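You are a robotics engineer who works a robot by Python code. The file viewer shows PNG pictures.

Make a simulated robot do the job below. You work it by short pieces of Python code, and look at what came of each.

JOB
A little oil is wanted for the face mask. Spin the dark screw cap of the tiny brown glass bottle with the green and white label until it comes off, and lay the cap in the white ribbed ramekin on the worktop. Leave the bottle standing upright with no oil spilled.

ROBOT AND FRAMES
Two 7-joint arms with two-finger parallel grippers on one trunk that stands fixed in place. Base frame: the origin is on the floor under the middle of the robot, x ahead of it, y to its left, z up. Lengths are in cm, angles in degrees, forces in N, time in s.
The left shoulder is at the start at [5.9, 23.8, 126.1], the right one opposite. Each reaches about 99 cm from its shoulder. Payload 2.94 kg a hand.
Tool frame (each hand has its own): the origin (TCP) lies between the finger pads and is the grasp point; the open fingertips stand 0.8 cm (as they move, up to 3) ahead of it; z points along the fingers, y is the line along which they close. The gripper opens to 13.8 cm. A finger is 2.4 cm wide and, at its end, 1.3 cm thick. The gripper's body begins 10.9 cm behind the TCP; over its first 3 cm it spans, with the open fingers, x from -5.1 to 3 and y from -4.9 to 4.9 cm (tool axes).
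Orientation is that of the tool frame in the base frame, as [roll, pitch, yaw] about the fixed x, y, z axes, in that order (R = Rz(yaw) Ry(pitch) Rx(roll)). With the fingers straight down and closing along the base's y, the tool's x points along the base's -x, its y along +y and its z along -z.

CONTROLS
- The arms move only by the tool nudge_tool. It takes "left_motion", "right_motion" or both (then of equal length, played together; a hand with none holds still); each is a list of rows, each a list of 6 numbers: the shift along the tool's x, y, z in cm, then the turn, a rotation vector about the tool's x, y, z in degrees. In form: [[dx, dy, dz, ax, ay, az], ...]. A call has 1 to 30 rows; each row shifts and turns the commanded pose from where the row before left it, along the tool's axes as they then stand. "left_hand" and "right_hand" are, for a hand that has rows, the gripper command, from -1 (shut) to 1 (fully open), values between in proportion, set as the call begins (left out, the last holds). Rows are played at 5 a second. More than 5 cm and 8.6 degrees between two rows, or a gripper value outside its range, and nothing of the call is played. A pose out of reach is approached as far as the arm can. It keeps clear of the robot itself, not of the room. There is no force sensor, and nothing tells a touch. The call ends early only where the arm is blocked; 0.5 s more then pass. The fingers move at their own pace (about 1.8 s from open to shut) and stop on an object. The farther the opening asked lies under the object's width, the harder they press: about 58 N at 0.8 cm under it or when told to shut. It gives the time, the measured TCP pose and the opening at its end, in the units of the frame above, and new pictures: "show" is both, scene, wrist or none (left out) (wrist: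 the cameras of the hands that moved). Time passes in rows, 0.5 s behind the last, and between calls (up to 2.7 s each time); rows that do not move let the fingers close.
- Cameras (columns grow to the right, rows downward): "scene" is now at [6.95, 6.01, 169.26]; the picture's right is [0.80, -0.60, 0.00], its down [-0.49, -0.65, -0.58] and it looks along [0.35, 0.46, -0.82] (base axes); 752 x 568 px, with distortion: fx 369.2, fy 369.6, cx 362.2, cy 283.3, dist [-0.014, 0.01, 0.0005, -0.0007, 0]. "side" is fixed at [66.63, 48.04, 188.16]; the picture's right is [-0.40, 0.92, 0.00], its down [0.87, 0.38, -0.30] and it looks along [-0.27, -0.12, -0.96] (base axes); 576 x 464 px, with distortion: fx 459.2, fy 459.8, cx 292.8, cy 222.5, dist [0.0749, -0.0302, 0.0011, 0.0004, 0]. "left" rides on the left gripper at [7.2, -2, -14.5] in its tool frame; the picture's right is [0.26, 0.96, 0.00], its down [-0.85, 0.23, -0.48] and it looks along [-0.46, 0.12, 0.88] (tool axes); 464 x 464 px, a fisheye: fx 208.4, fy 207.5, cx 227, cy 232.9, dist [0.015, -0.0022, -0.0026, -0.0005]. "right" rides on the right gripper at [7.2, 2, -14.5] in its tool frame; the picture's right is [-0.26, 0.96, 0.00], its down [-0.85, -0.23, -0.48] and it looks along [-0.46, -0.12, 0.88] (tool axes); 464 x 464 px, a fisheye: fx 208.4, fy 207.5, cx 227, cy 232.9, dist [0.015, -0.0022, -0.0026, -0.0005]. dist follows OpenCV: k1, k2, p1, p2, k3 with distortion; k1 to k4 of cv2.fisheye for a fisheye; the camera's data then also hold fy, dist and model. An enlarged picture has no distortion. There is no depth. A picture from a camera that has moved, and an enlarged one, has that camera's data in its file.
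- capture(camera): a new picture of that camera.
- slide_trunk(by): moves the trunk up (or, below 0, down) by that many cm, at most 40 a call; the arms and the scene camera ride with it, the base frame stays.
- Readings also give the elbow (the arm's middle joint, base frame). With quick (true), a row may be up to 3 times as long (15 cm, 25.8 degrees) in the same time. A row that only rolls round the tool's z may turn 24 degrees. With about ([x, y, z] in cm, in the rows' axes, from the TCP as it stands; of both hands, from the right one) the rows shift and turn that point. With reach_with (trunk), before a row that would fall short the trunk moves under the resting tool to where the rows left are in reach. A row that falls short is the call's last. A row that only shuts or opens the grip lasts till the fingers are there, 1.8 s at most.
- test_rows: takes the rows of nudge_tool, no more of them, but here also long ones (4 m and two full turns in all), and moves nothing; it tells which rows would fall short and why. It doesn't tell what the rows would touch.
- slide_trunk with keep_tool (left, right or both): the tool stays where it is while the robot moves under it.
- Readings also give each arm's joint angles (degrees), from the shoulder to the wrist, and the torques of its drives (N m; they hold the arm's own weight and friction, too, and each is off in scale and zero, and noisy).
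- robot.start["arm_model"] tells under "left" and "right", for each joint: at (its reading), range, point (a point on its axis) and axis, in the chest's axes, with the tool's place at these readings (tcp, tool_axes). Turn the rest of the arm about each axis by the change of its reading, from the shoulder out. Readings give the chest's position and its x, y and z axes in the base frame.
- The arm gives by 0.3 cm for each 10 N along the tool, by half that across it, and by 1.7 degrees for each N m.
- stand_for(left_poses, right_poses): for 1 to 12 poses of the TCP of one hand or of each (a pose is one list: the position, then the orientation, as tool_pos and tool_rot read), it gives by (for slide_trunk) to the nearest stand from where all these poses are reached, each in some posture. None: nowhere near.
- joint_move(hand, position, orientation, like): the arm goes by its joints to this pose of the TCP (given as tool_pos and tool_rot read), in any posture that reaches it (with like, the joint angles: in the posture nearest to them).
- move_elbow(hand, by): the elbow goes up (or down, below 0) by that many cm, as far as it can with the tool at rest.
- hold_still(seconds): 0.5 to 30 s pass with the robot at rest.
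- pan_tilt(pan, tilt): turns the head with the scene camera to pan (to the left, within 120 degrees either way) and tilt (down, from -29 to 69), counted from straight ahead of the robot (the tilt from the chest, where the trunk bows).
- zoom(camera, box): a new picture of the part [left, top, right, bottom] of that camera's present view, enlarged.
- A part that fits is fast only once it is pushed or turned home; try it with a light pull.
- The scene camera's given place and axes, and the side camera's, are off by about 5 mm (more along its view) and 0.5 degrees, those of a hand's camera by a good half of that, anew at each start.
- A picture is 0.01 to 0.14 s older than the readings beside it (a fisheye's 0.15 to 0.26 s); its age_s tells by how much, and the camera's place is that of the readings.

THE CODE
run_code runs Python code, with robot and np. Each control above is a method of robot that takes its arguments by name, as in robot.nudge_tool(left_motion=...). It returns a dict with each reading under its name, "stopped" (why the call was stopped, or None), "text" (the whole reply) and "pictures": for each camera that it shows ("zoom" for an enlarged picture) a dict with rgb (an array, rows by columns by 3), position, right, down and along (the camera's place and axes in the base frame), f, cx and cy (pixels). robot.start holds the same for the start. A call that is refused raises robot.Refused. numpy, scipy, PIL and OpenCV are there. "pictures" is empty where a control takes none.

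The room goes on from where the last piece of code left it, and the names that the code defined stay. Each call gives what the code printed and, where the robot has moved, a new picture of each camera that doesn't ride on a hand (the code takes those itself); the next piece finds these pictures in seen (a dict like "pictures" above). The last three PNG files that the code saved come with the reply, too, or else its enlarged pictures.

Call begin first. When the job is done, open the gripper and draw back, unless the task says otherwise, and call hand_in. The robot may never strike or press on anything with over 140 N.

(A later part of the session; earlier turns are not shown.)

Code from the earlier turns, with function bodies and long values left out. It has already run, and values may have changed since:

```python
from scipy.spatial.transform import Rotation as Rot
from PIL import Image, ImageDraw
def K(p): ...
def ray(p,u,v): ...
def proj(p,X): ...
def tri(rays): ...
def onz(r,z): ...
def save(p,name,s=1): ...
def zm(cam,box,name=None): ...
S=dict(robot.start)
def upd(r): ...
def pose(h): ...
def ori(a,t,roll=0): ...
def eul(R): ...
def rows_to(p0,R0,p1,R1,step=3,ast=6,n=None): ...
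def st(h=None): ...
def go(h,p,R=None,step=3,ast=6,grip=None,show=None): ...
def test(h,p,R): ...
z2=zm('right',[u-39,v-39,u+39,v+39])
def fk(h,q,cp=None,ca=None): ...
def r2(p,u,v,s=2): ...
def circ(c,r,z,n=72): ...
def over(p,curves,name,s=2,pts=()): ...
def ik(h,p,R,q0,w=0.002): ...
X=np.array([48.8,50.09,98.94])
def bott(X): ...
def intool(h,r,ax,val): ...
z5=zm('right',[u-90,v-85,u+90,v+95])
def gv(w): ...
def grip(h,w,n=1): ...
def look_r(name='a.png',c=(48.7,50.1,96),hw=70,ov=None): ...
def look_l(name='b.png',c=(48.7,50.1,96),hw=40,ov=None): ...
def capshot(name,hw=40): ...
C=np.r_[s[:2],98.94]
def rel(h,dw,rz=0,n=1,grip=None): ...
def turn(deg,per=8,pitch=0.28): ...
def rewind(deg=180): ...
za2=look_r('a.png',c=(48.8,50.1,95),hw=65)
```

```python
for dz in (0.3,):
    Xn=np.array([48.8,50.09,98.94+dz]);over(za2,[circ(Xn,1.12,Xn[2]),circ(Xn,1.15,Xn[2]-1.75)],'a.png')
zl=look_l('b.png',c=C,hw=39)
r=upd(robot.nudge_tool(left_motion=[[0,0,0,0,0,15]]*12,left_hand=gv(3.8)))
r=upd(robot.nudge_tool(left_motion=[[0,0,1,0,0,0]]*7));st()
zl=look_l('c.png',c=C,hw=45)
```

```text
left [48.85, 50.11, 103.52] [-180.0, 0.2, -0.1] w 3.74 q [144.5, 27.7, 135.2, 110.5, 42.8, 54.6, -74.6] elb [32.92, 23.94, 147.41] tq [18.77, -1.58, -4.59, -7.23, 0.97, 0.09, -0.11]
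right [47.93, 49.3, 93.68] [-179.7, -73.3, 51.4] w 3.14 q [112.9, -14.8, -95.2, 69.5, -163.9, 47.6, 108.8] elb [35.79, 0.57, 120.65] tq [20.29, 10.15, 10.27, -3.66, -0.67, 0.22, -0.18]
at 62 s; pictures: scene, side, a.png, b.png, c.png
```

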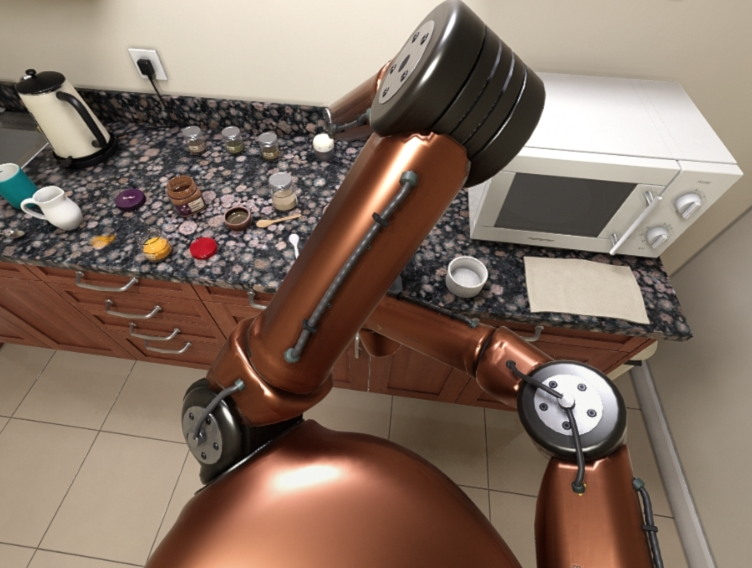

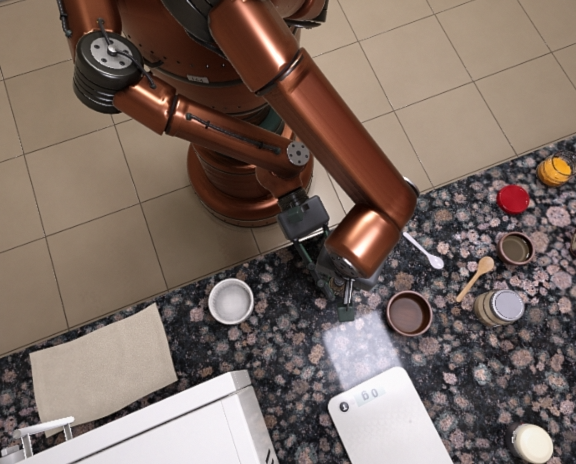

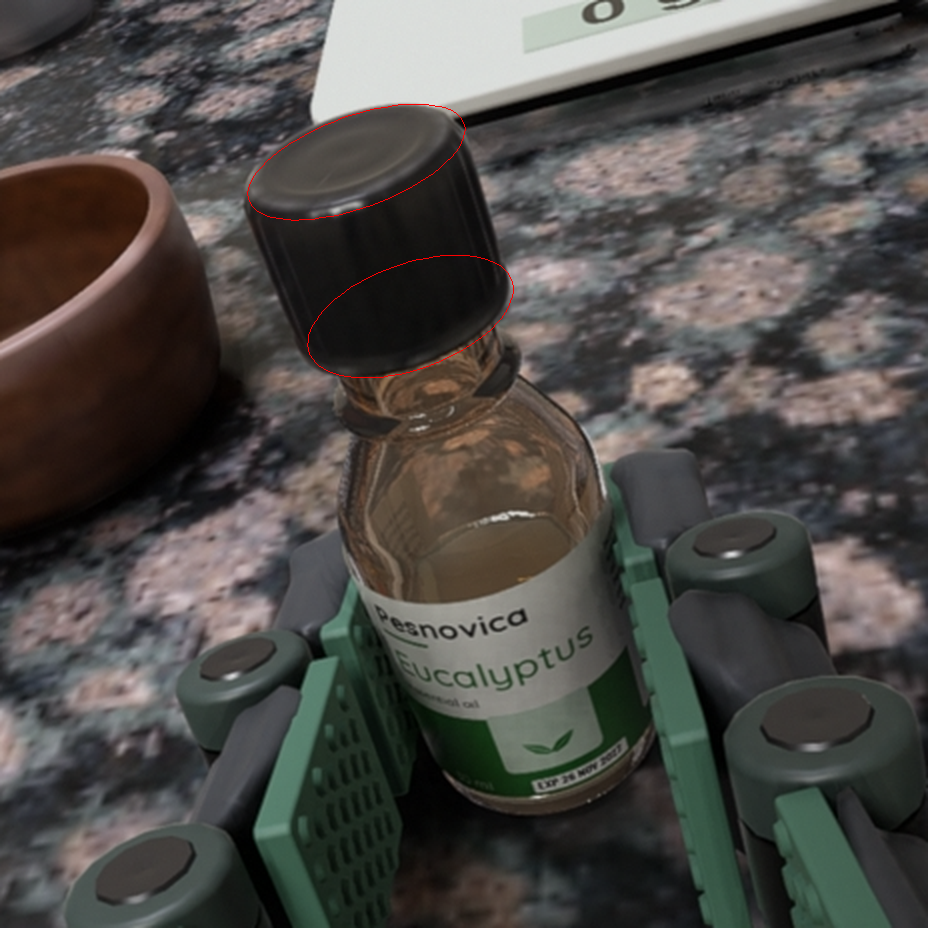

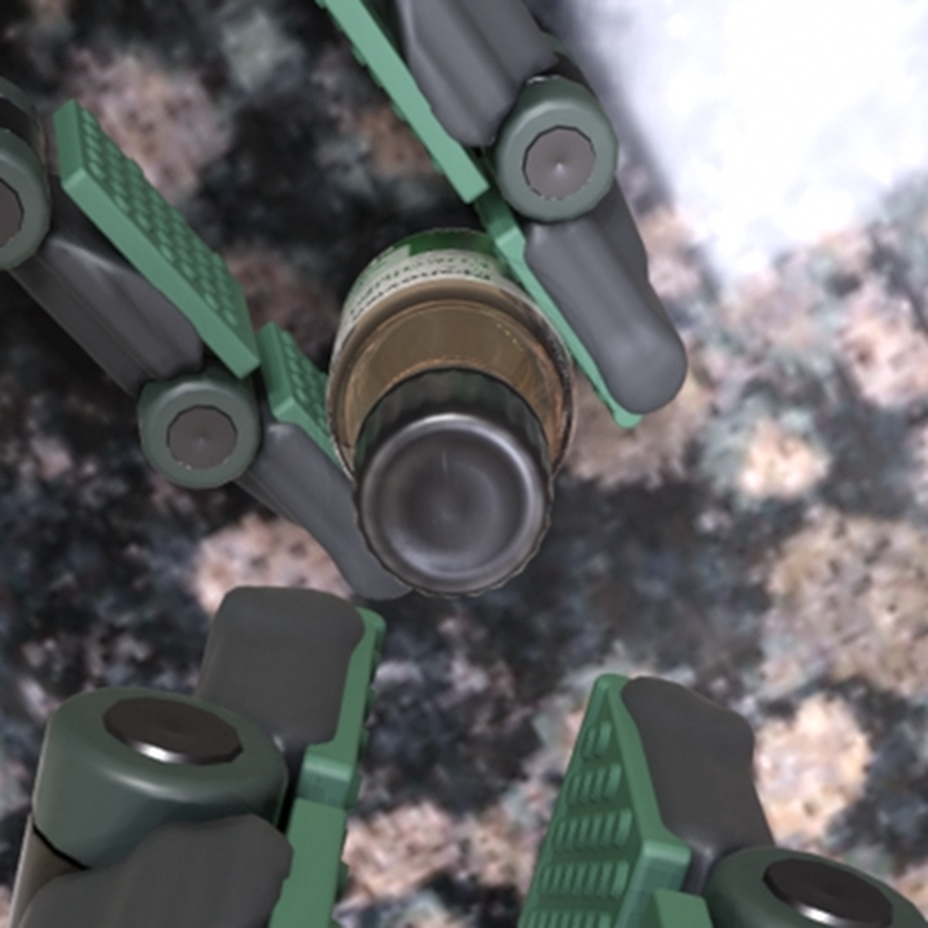

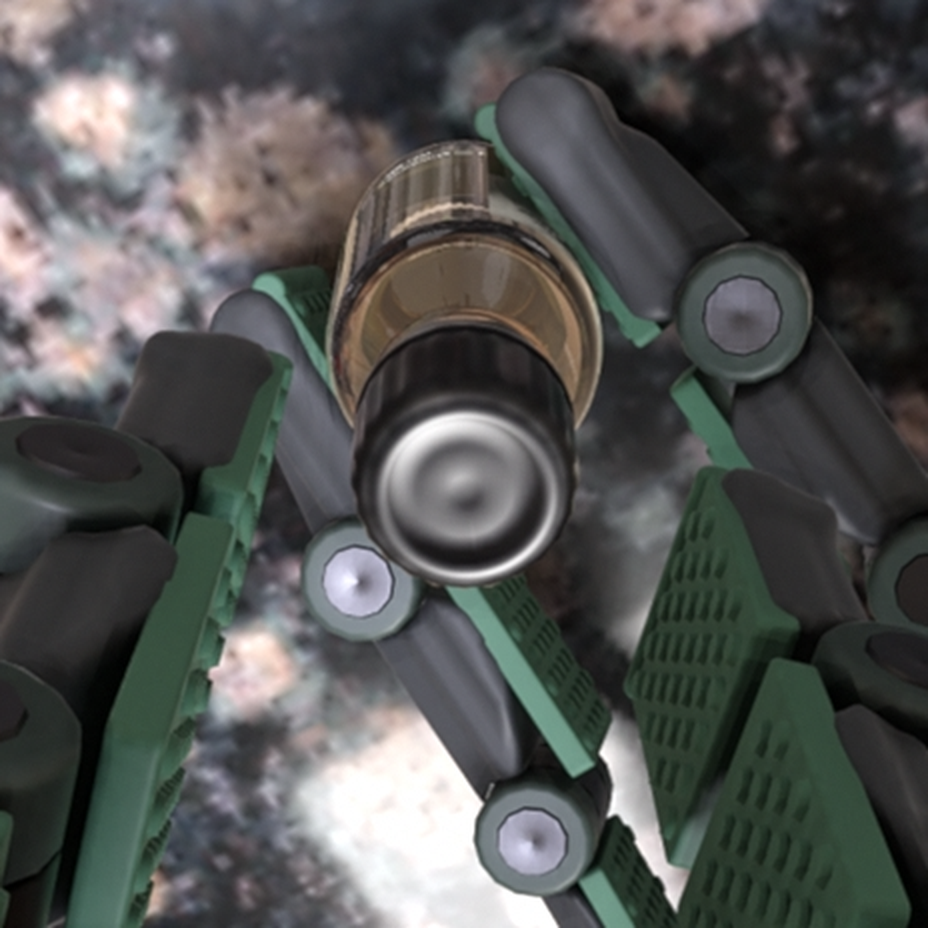

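```python
r=upd(robot.nudge_tool(left_motion=[[0,0,0.57,0,0,0]]*5));st('left')
grip('left',2.9)
za1=look_r('a.png',c=(48.8,50.1,97),hw=50);zl=look_l('c.png',c=C,hw=45)
```

```text
left [48.92, 50.18, 100.71] [-180.0, 0.2, -0.1] w 3.81 q [142.6, 28.9, 137.6, 111.8, 44.8, 50.7, -76.0] elb [33.66, 24.72, 146.52] tq [18.48, -1.38, -4.51, -6.76, 0.94, 0.08, -0.12]
at 64 s; pictures: scene, side, a.png, c.png
```

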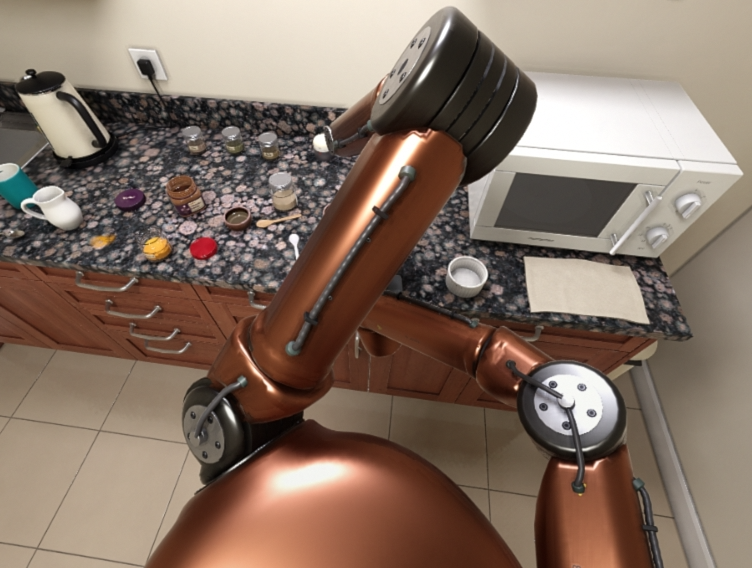

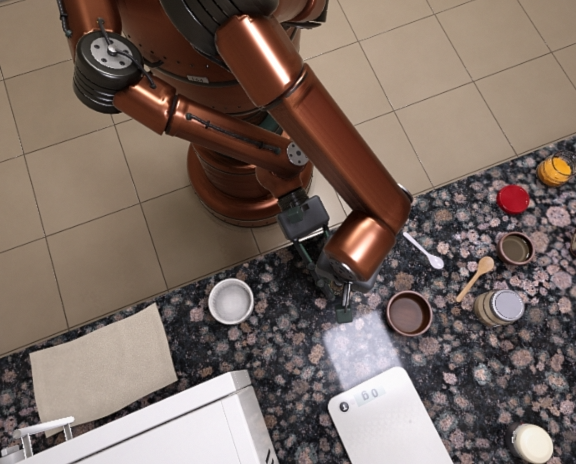

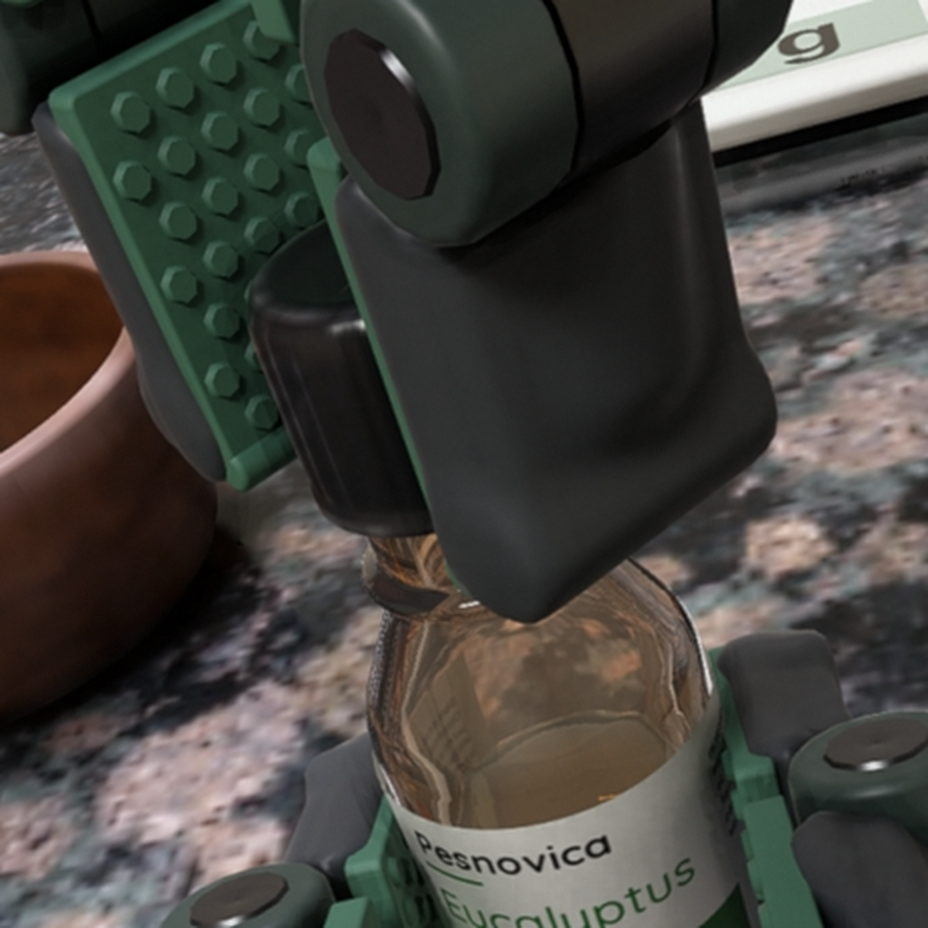

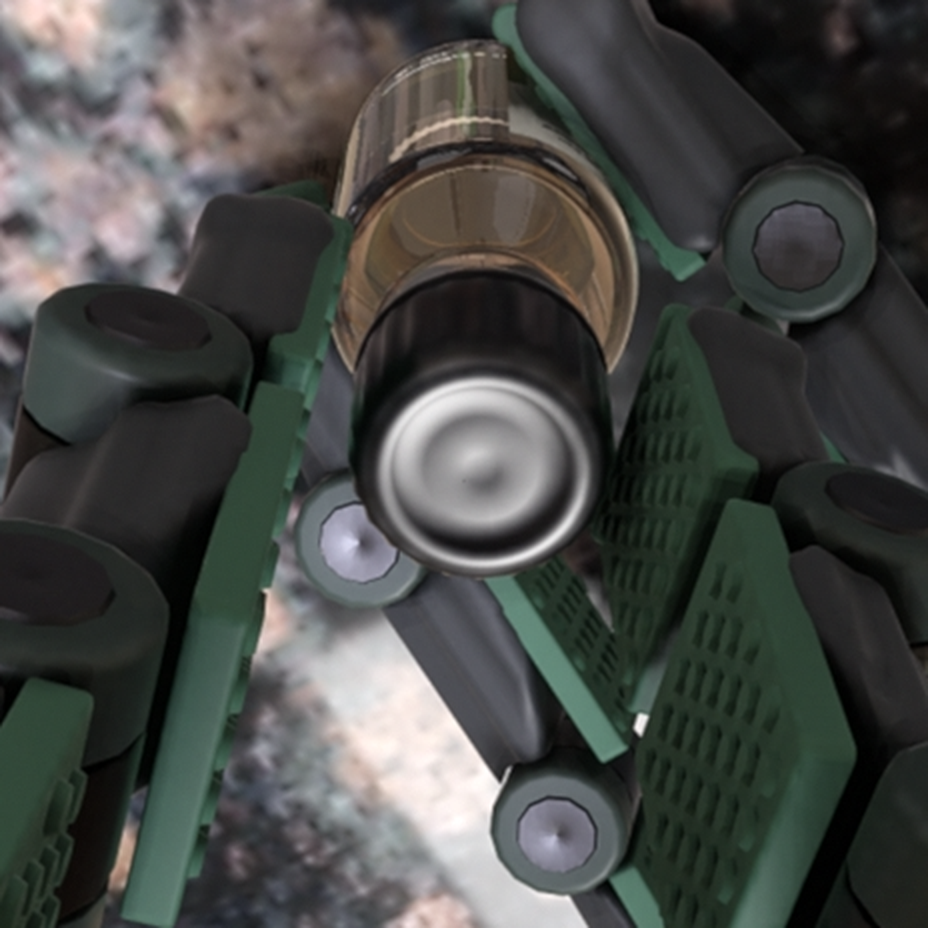

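```python
r=upd(robot.nudge_tool(left_motion=[[0,0,0.08,0,0,0]]))
grip('left',0);st('left')
r=turn(180,per=7.5,pitch=0.34);st()
ims=[]
def snap():
    z=zm('right',[160,115,260,235]);ims.append(z['rgb'])
def sheet(name,cols=3):
    w=max(i.shape[1] for i in ims);h=max(i.shape[0] for i in ims);n=len(ims);rws=(n+cols-1)//cols
    A=np.zeros((h*rws,w*cols,3),np.uint8)
    for k,i in enumerate(ims): A[(k//cols)*h:(k//cols)*h+i.shape[0],(k%cols)*w:(k%cols)*w+i.shape[1]]=i
    Image.fromarray(A).save(name)
snap()
for k in range(2):
    r=upd(robot.nudge_tool(left_motion=[[0,0,-0.15,0,0,0]]*2));st();snap()
sheet('a.png');zl=look_l('c.png',c=C,hw=45)
```

```text
left [48.94, 50.15, 100.54] [179.9, 0.3, -0.1] w 2.33 q [142.4, 28.9, 137.8, 111.7, 44.8, 50.9, -75.9] elb [33.45, 24.95, 146.49] tq [18.86, -1.43, -4.88, -7.6, 1.04, -0.14, -0.06]
left [48.9, 49.92, 100.64] [-179.6, -0.4, 178.5] w 2.36 q [122.6, 8.8, 117.1, 115.3, 70.5, 77.0, 85.1] elb [41.32, 15.59, 133.35] tq [22.52, 4.4, -12.02, -4.49, 2.49, -1.14, 0.8]
right [48.16, 49.23, 93.61] [-179.7, -73.2, 52.8] w 3.05 q [113.0, -14.0, -95.3, 69.8, -164.4, 45.6, 108.7] elb [36.06, 0.51, 120.81] tq [19.77, 9.87, 10.05, -2.13, 0.12, 0.99, 0.03]
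left [48.99, 50.02, 100.99] [-179.9, -0.2, -179.9] w 2.36 q [122.8, 8.5, 116.7, 115.5, 70.8, 77.1, 86.7] elb [41.47, 15.33, 133.45] tq [22.31, 4.34, -11.02, -5.15, 1.66, -0.74, -0.02]
right [48.12, 49.19, 93.61] [-179.9, -73.1, 51.3] w 3.05 q [113.3, -14.7, -95.1, 69.2, -163.2, 47.3, 108.3] elb [35.67, 1.11, 121.06] tq [20.31, 10.69, 9.86, -2.61, -0.06, 0.34, -0.21]
left [48.87, 50.02, 101.28] [-179.9, -0.1, -179.9] w 2.36 q [123.0, 8.5, 116.4, 115.5, 70.6, 77.3, 86.7] elb [41.18, 15.5, 133.54] tq [21.89, 3.75, -11.13, -4.82, 1.35, -0.67, -0.03]
right [48.12, 49.19, 93.61] [179.9, -73.1, 51.6] w 3.05 q [113.3, -14.7, -95.1, 69.3, -163.2, 47.3, 108.4] elb [35.67, 1.11, 121.06] tq [19.82, 10.26, 9.81, -2.78, -0.36, 0.58, -0.12]
at 72 s; pictures: scene, side, a.png, c.png
```

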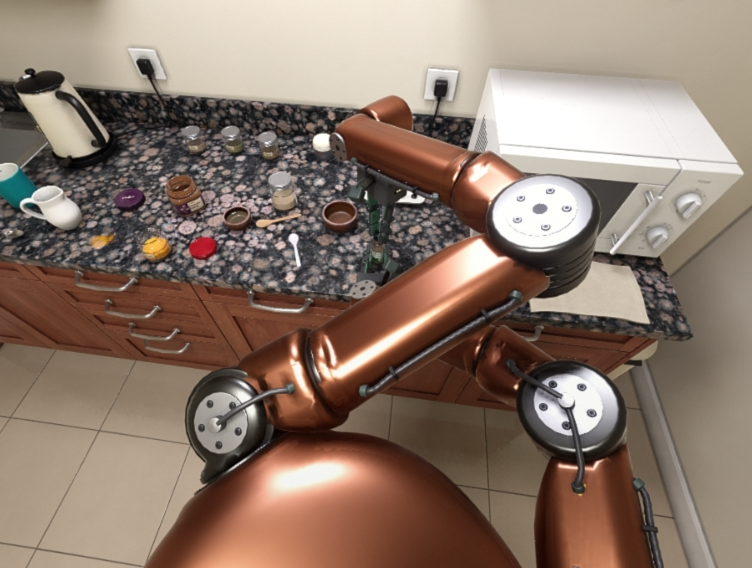

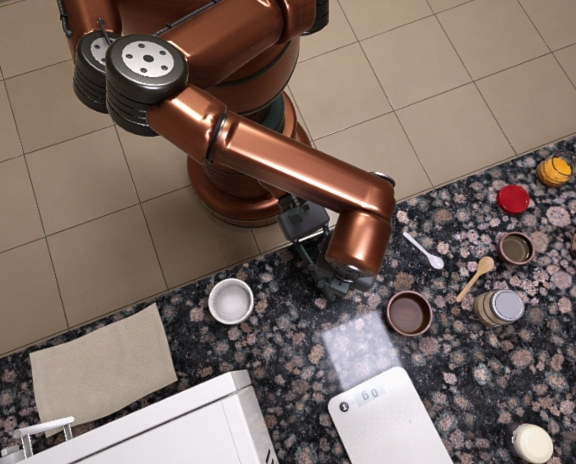

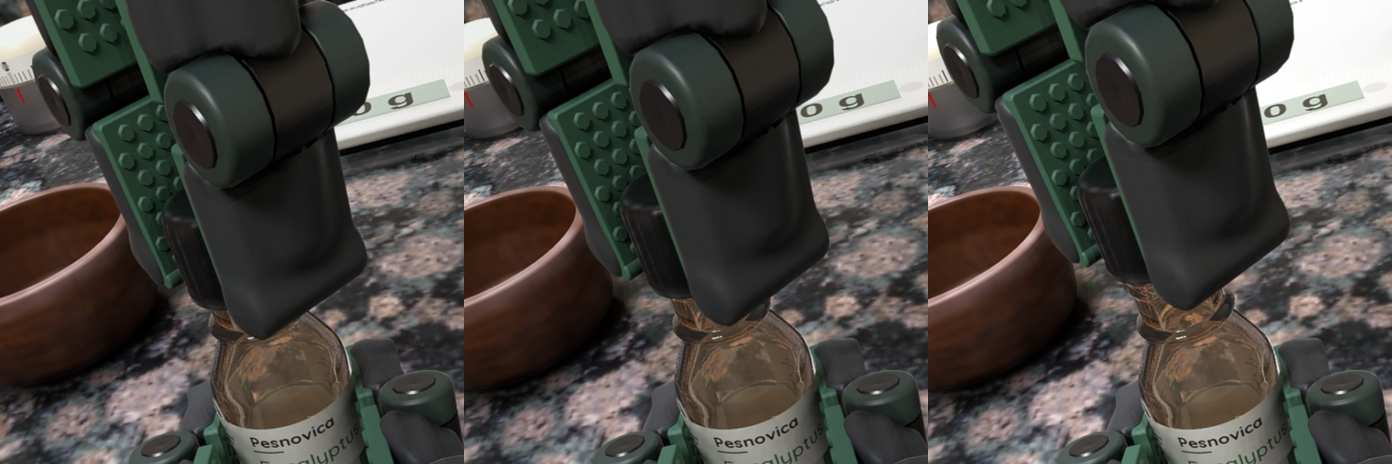

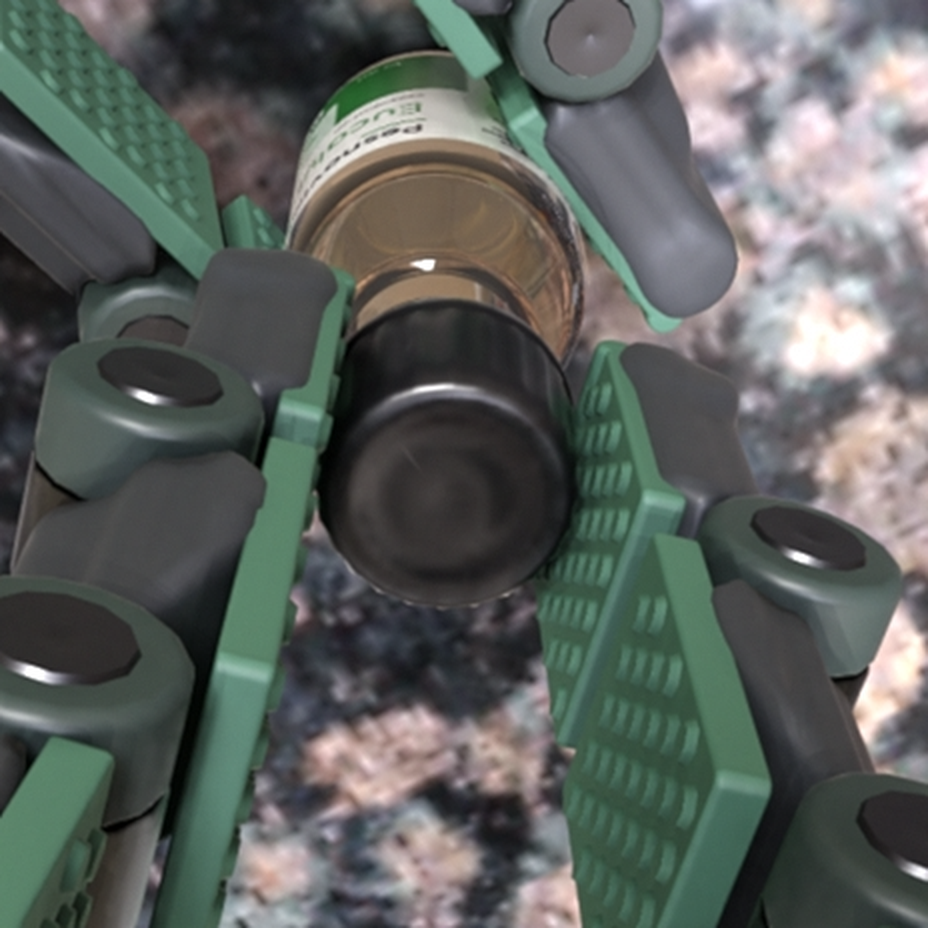

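```python
ims=[]
for k in range(6):
    r=upd(robot.nudge_tool(left_motion=[[0,0,-0.1,0,0,0]]*2));snap()
    print(S['left_tool_pos'],S['left_width'],S['left_joint torques'],'|',S['right_tool_pos'],S['right_width'],S['right_joint torques'])
    if S['left_width']<2.2 or abs(S['left_joint torques'][0]-21.5)>3: break
sheet('a.png');zl=look_l('c.png',c=C,hw=45)
```

```text
[48.84, 50.13, 101.62] 2.36 [22.15, 3.59, -10.99, -4.53, 1.5, -0.78, -0.11] | [48.12, 49.18, 93.61] 3.05 [19.87, 10.39, 9.82, -2.57, -0.39, 0.61, -0.08]
[48.88, 50.13, 101.63] 2.36 [22.24, 3.43, -10.86, -5.02, 1.58, -0.81, 0.01] | [48.12, 49.19, 93.62] 3.05 [19.76, 10.8, 9.92, -2.38, -0.42, 0.51, -0.12]
[48.81, 50.13, 102.01] 2.36 [21.55, 3.64, -9.71, -4.5, 1.01, 0.24, -0.11] | [48.09, 49.27, 93.69] 3.05 [20.28, 10.52, 10.37, -3.01, -0.3, 0.15, -0.24]
[48.97, 50.14, 102.28] 2.36 [21.48, 3.91, -9.46, -4.6, 0.99, 0.25, -0.04] | [48.08, 49.26, 93.69] 3.05 [20.72, 10.3, 10.1, -3.17, -0.37, 0.21, -0.23]
[48.97, 50.16, 102.32] 2.36 [20.5, 3.57, -9.57, -4.32, 0.97, 0.24, -0.03] | [48.08, 49.26, 93.69] 3.05 [20.96, 10.28, 10.31, -2.61, -0.37, 0.27, -0.24]
[48.81, 50.17, 102.6] 2.36 [21.59, 2.9, -9.37, -3.89, 0.97, 0.29, -0.04] | [48.08, 49.26, 93.69] 3.05 [20.97, 9.9, 10.36, -3.08, -0.5, 0.2, -0.2]
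at 77 s; pictures: scene, side, a.png, c.png
```

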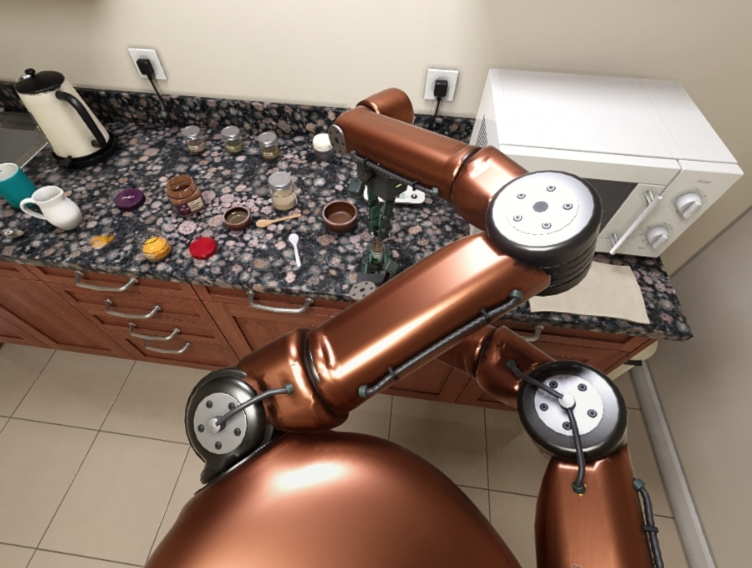

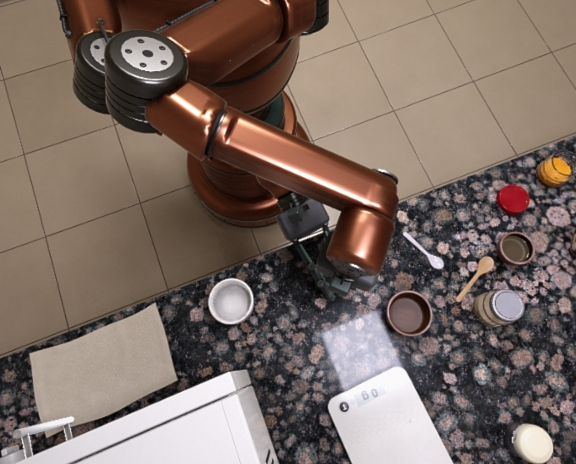

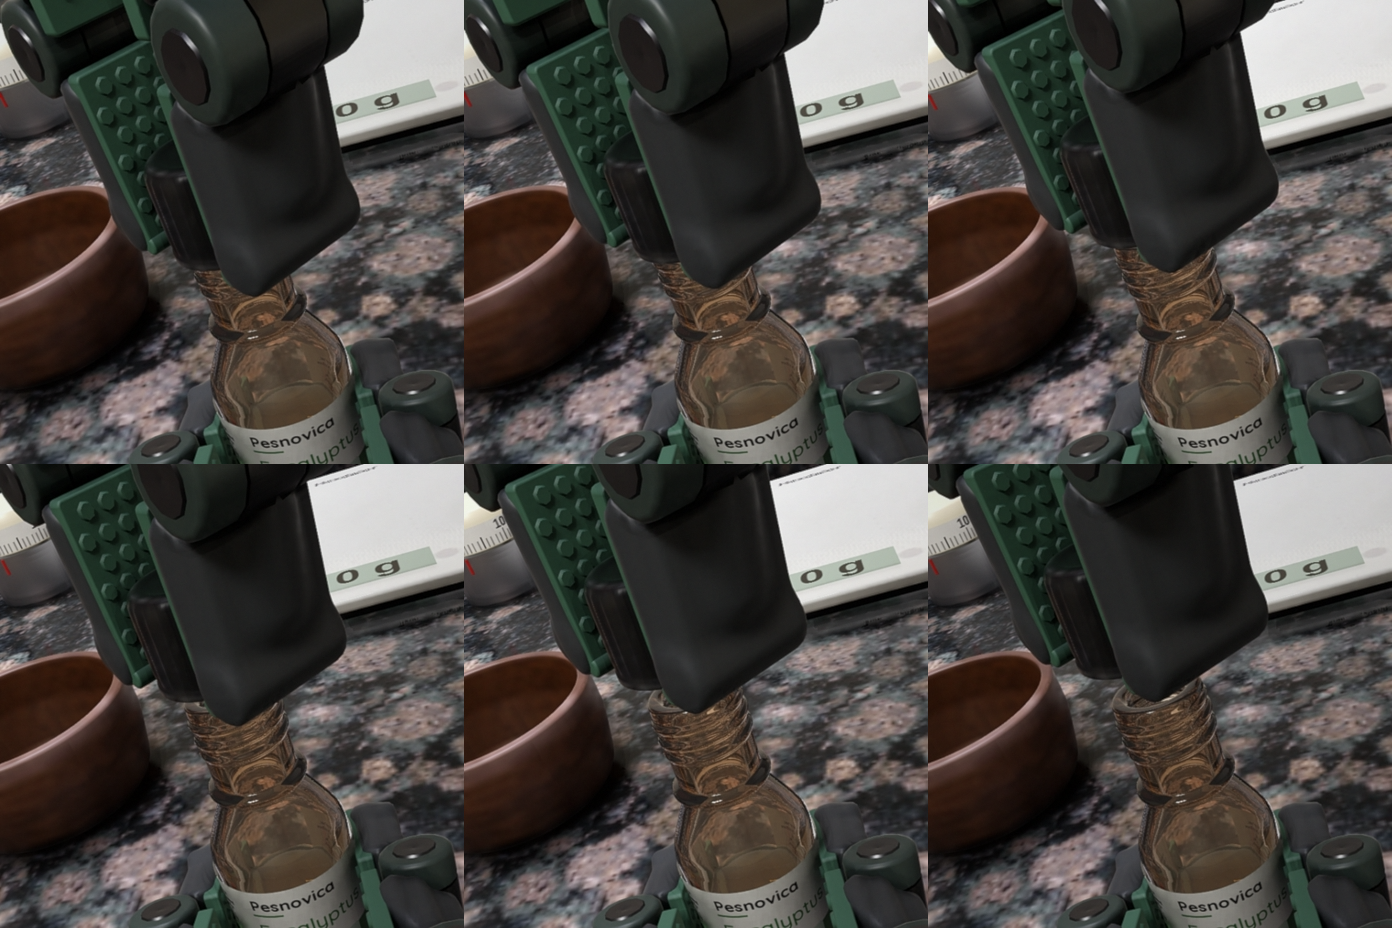

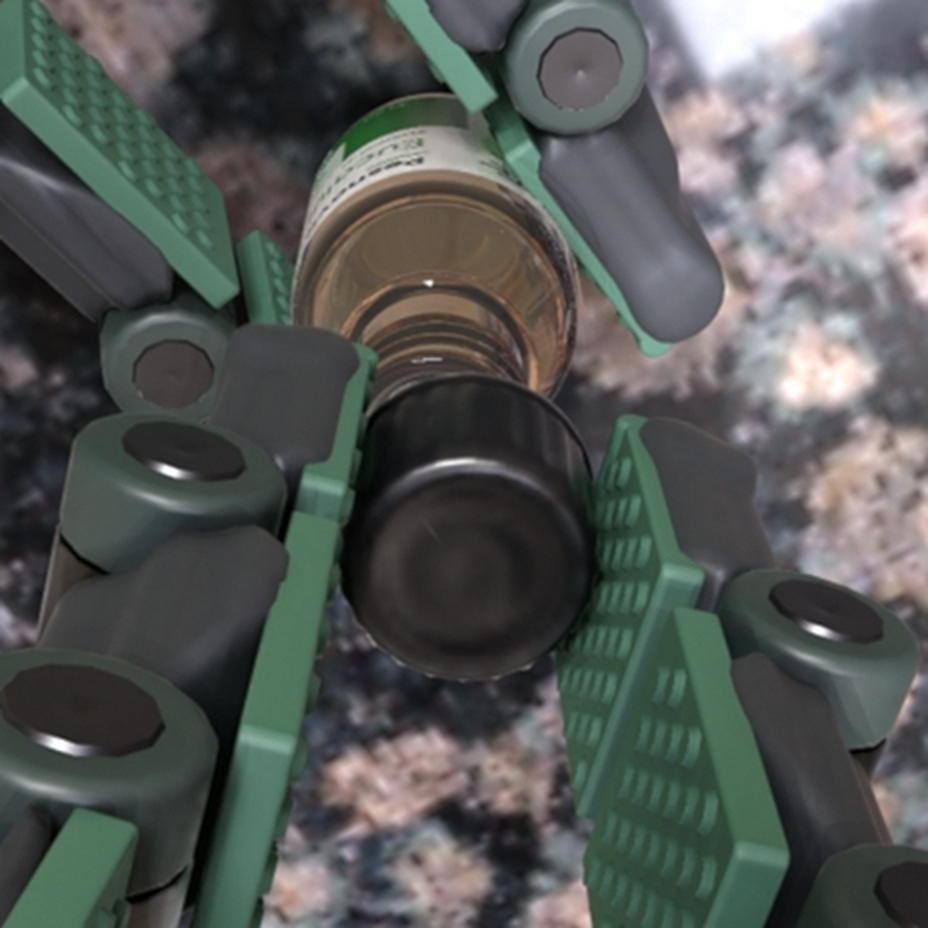

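```python
r=upd(robot.nudge_tool(left_motion=[[0,0,-0.5,0,0,0]]*10));st()
Xb=np.array([48.9,50.0,98.94])
zb1=look_r('a.png',c=(48.8,50.1,95),hw=65,ov=[circ(Xb,0.9,98.7),circ(Xb,1.62,95.4),circ(Xb,1.62,90.8)])
zb2=look_l('b.png',c=(48.8,50.1,97),hw=50)
save(robot.capture(camera='right')['pictures']['right'],'r.png',1.6)
```

```text
left [48.78, 50.22, 107.49] [179.8, 0.0, 179.6] w 2.36 q [127.0, 9.5, 111.3, 111.9, 64.0, 82.1, 89.0] elb [39.57, 15.41, 136.42] tq [21.03, 3.21, -9.28, -5.39, 1.03, 0.24, -0.01]
right [48.07, 49.25, 93.69] [-179.8, -73.5, 51.3] w 3.05 q [113.0, -14.7, -95.1, 69.5, -163.9, 47.6, 108.8] elb [36.05, 0.88, 120.85] tq [20.8, 10.08, 10.49, -2.76, -0.5, 0.24, -0.2]
at 79 s; pictures: scene, side, a.png, b.png, r.png
```

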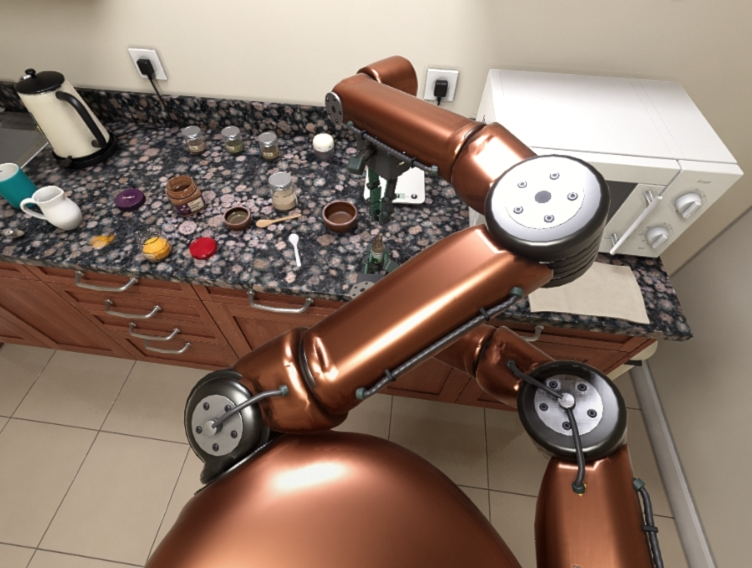

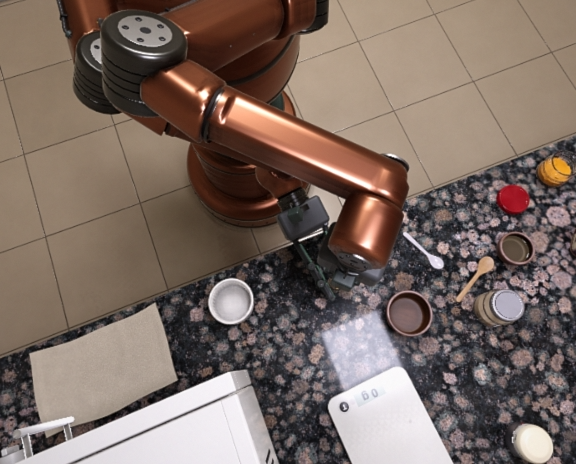

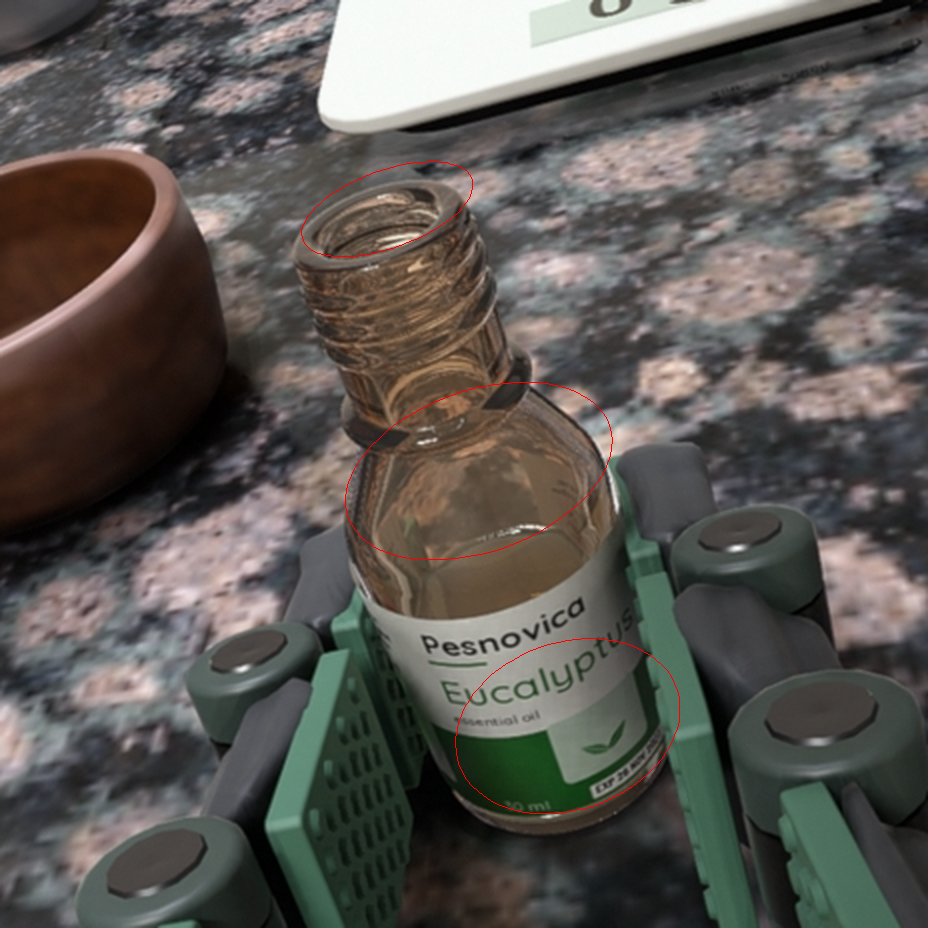

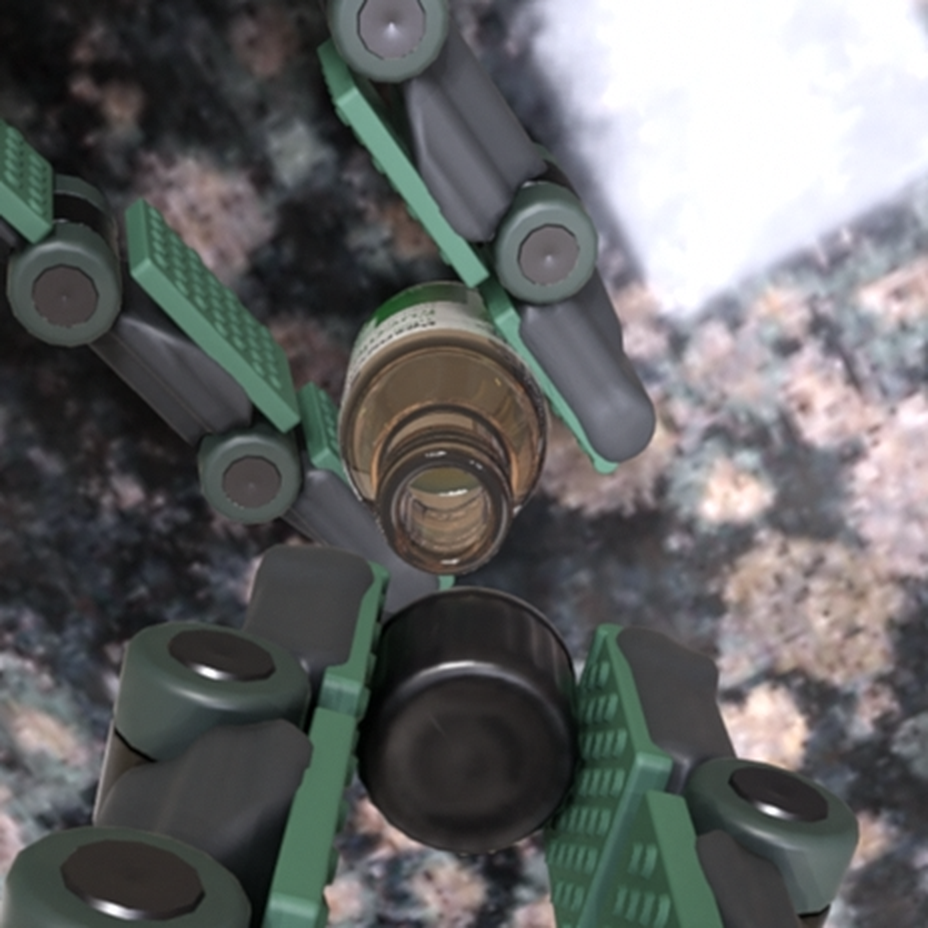

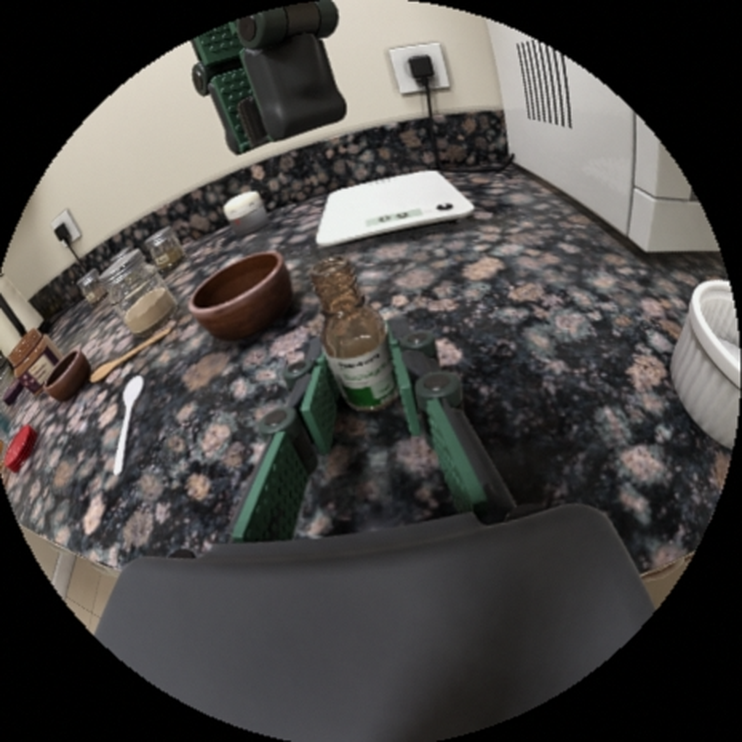

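```python
M,e=tri([r2(zb1,382,222),r2(zb2,447,514)]);print('mouth',M,e)
def oncyl(r,c,rad):
    o,d=r;a=d[:2]@d[:2];b=2*d[:2]@(o[:2]-c[:2]);cc=(o[:2]-c[:2])@(o[:2]-c[:2])-rad**2
    t=(-b-np.sqrt(b*b-4*a*cc))/(2*a);P=o+t*d;return P,np.degrees(np.arctan2(P[1]-c[1],P[0]-c[0]))
print('leaf at start',oncyl(r2(z2,537,710),X,1.62),oncyl(r2(z5,530,638),X+[0.03,0.05,0],1.62))
print('leaf now',oncyl(r2(zb1,606,746),M,1.62))
pR,RRn=pose('right')
ab=RRn.inv().apply(np.r_[M[:2],93.2]-pR);ax=RRn.inv().apply([0,0,1]);print(ab,ax)
for tot in(-15,-22):
    rows=[[0,0,0]+list(ax*tot/12)]*12
    print(robot.test_rows(right_motion=rows,about=ab.tolist())['text'])
    Rn=Rot.from_euler('z',tot,degrees=True)*RRn
    q,e=ik('right',np.r_[M[:2],93.2]-Rn.apply(ab),Rn,np.array(S['right_joint angles']));print(q,e,fk('right',q)[0][[3,5]])
```

```text
mouth [48.68 49.86 98.67] [0.03250298766782194, 0.03250298766781102]
leaf at start (array([47.9 , 48.74, 92.  ]), np.float64(-123.80976209264286)) (array([47.85, 48.85, 92.09]), np.float64(-127.34463285262757))
leaf now (array([48.33, 48.28, 92.  ]), np.float64(-102.3614040971399))
[-0.23  0.1   0.96] [ 0.96 -0.   -0.28]
every row is in reach
[ 109.46  -23.    -88.47   59.7  -160.62   62.33  101.98] 0.0013948903969270953 [[ 32.65   3.97 117.23]
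 [ 28.12  34.77 100.98]]
every row is in reach
[ 104.43  -23.    -82.74   60.09 -164.     67.54   97.14] 1.5317219320140343 [[ 33.13   3.33 115.18]
 [ 27.46  35.35 101.82]]
at 79 s; pictures: scene, side
```

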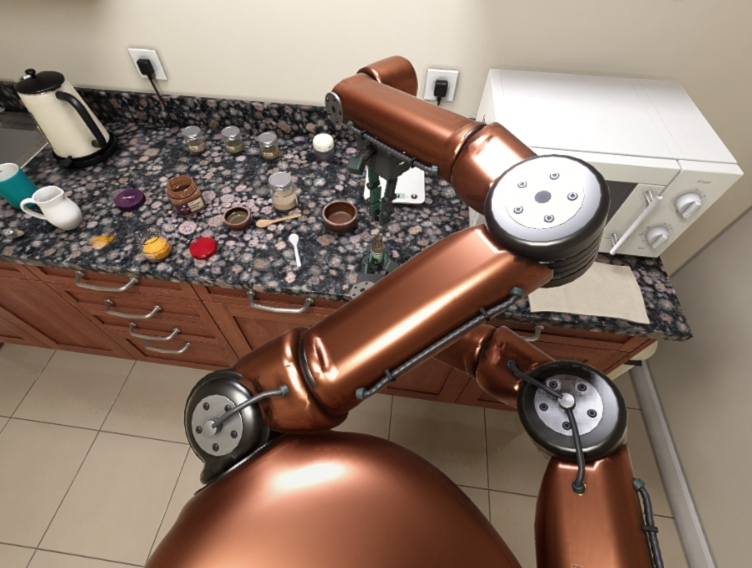

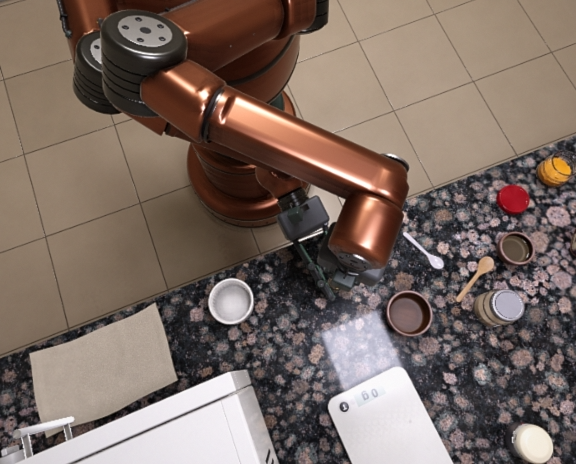

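```python
rows=[[0,0,0]+list(ax*-10/10)]*10
r=upd(robot.nudge_tool(right_motion=rows,about=ab.tolist()));st()
zb1=look_r('a.png',c=(48.7,49.9,95),hw=65,ov=[circ(M,0.9,98.67),circ(M,1.62,95.4),circ(M,1.62,90.8)])
zb2=look_l('b.png',c=(48.8,50.1,97),hw=50,ov=[circ(M,0.9,98.67),circ(M,1.62,95.4),circ(M,1.62,90.8)])
```

```text
left [48.76, 50.23, 107.51] [179.8, 0.0, 179.7] w 2.36 q [127.2, 9.5, 111.1, 111.9, 63.9, 82.2, 89.0] elb [39.81, 15.47, 136.35] tq [20.93, 2.7, -8.84, -4.99, 1.1, 0.19, -0.05]
right [47.82, 49.28, 93.63] [179.8, -73.1, 41.6] w 3.05 q [114.5, -20.2, -93.4, 63.6, -157.6, 56.7, 107.1] elb [33.18, 3.64, 119.71] tq [19.19, 11.1, 9.6, -3.66, -0.37, 0.31, -0.25]
at 81 s; pictures: scene, side, a.png, b.png
```

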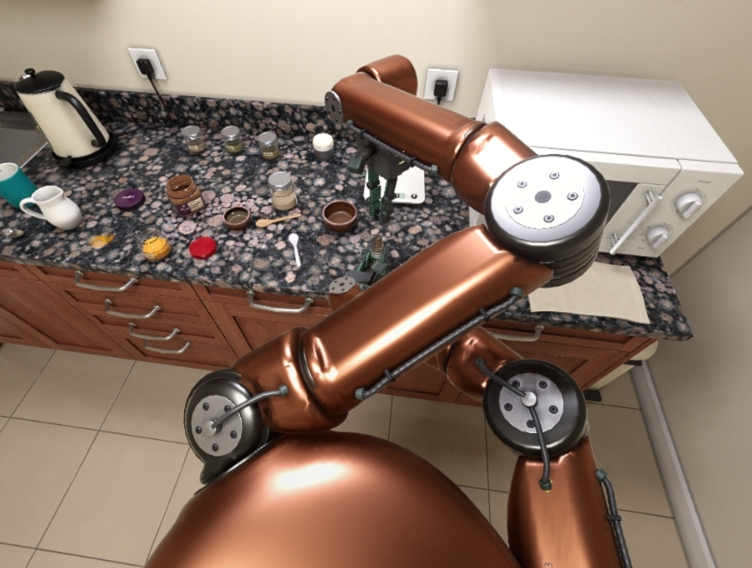

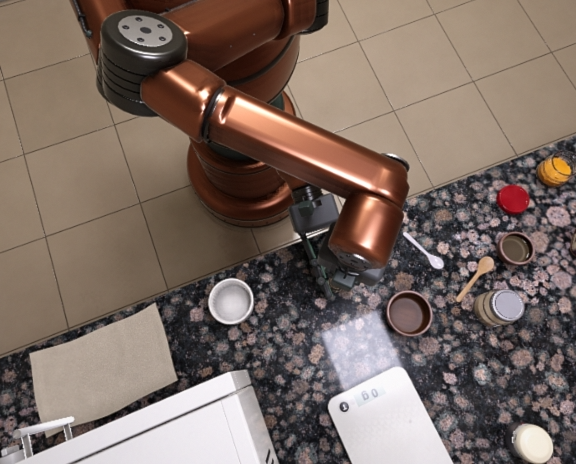

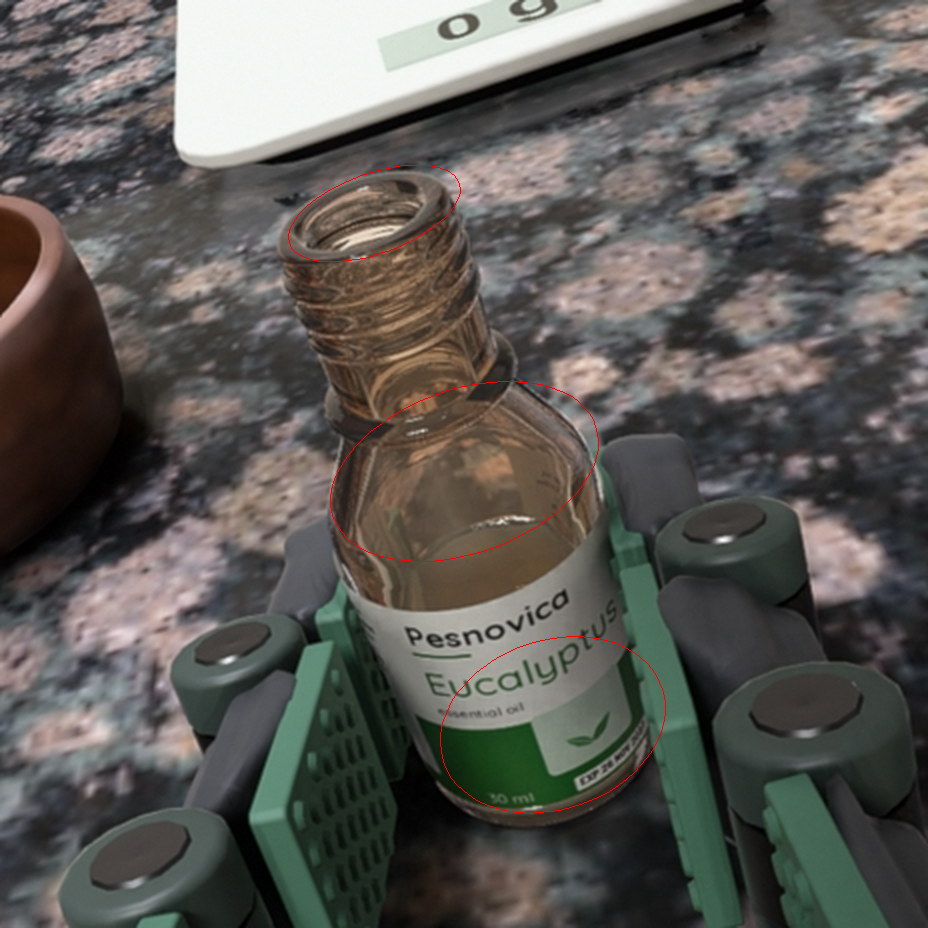

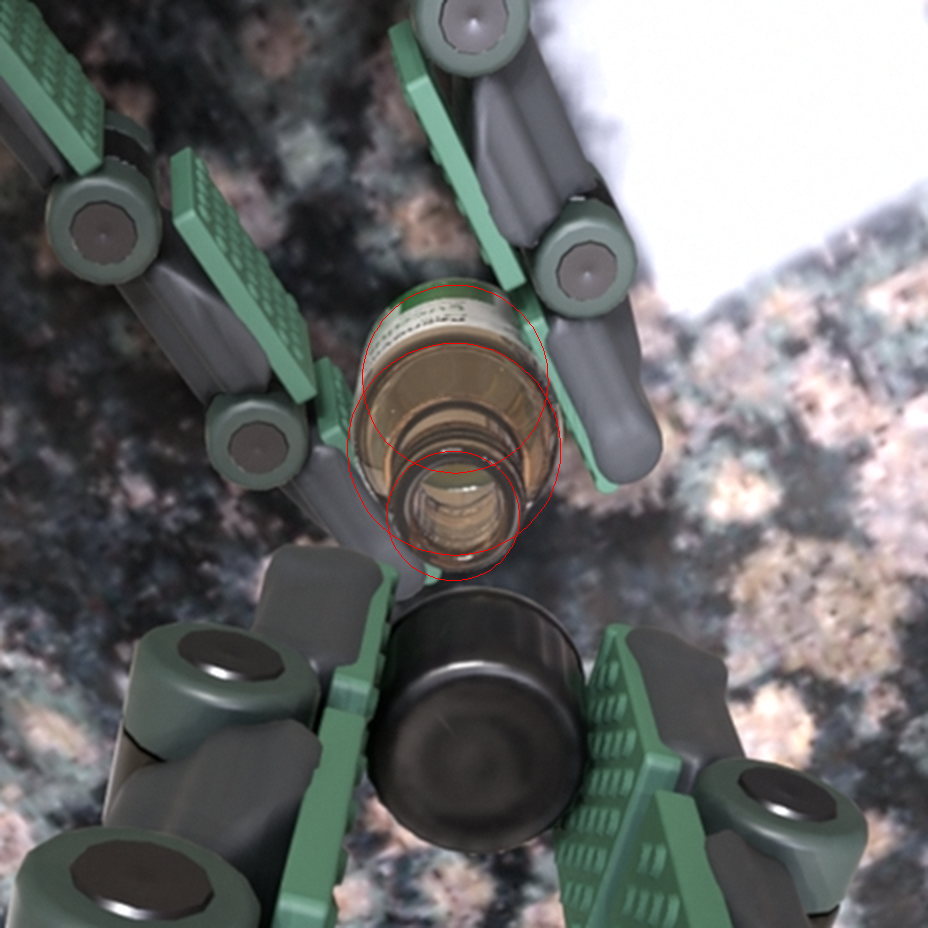

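```python
grip('right',3.0);grip('right',3.6);grip('right',7.5);st()
zb1=look_r('a.png',c=(48.7,49.9,95),hw=75,ov=[circ(M,0.9,98.67),circ(M,1.62,95.4),circ(M,1.62,90.8)])
```

```text
left [48.8, 50.24, 107.5] [179.8, 0.0, 179.7] w 2.36 q [127.2, 9.5, 111.1, 111.8, 63.9, 82.2, 89.1] elb [39.83, 15.62, 136.65] tq [20.74, 2.69, -9.15, -4.91, 1.11, 0.15, -0.09]
right [48.02, 49.28, 93.6] [179.9, -72.8, 41.7] w 7.48 q [114.4, -20.3, -93.3, 63.5, -157.3, 56.6, 106.8] elb [33.28, 3.36, 119.61] tq [20.36, 11.89, 10.57, -3.94, -1.05, 0.46, -0.22]
at 84 s; pictures: scene, side, a.png
```

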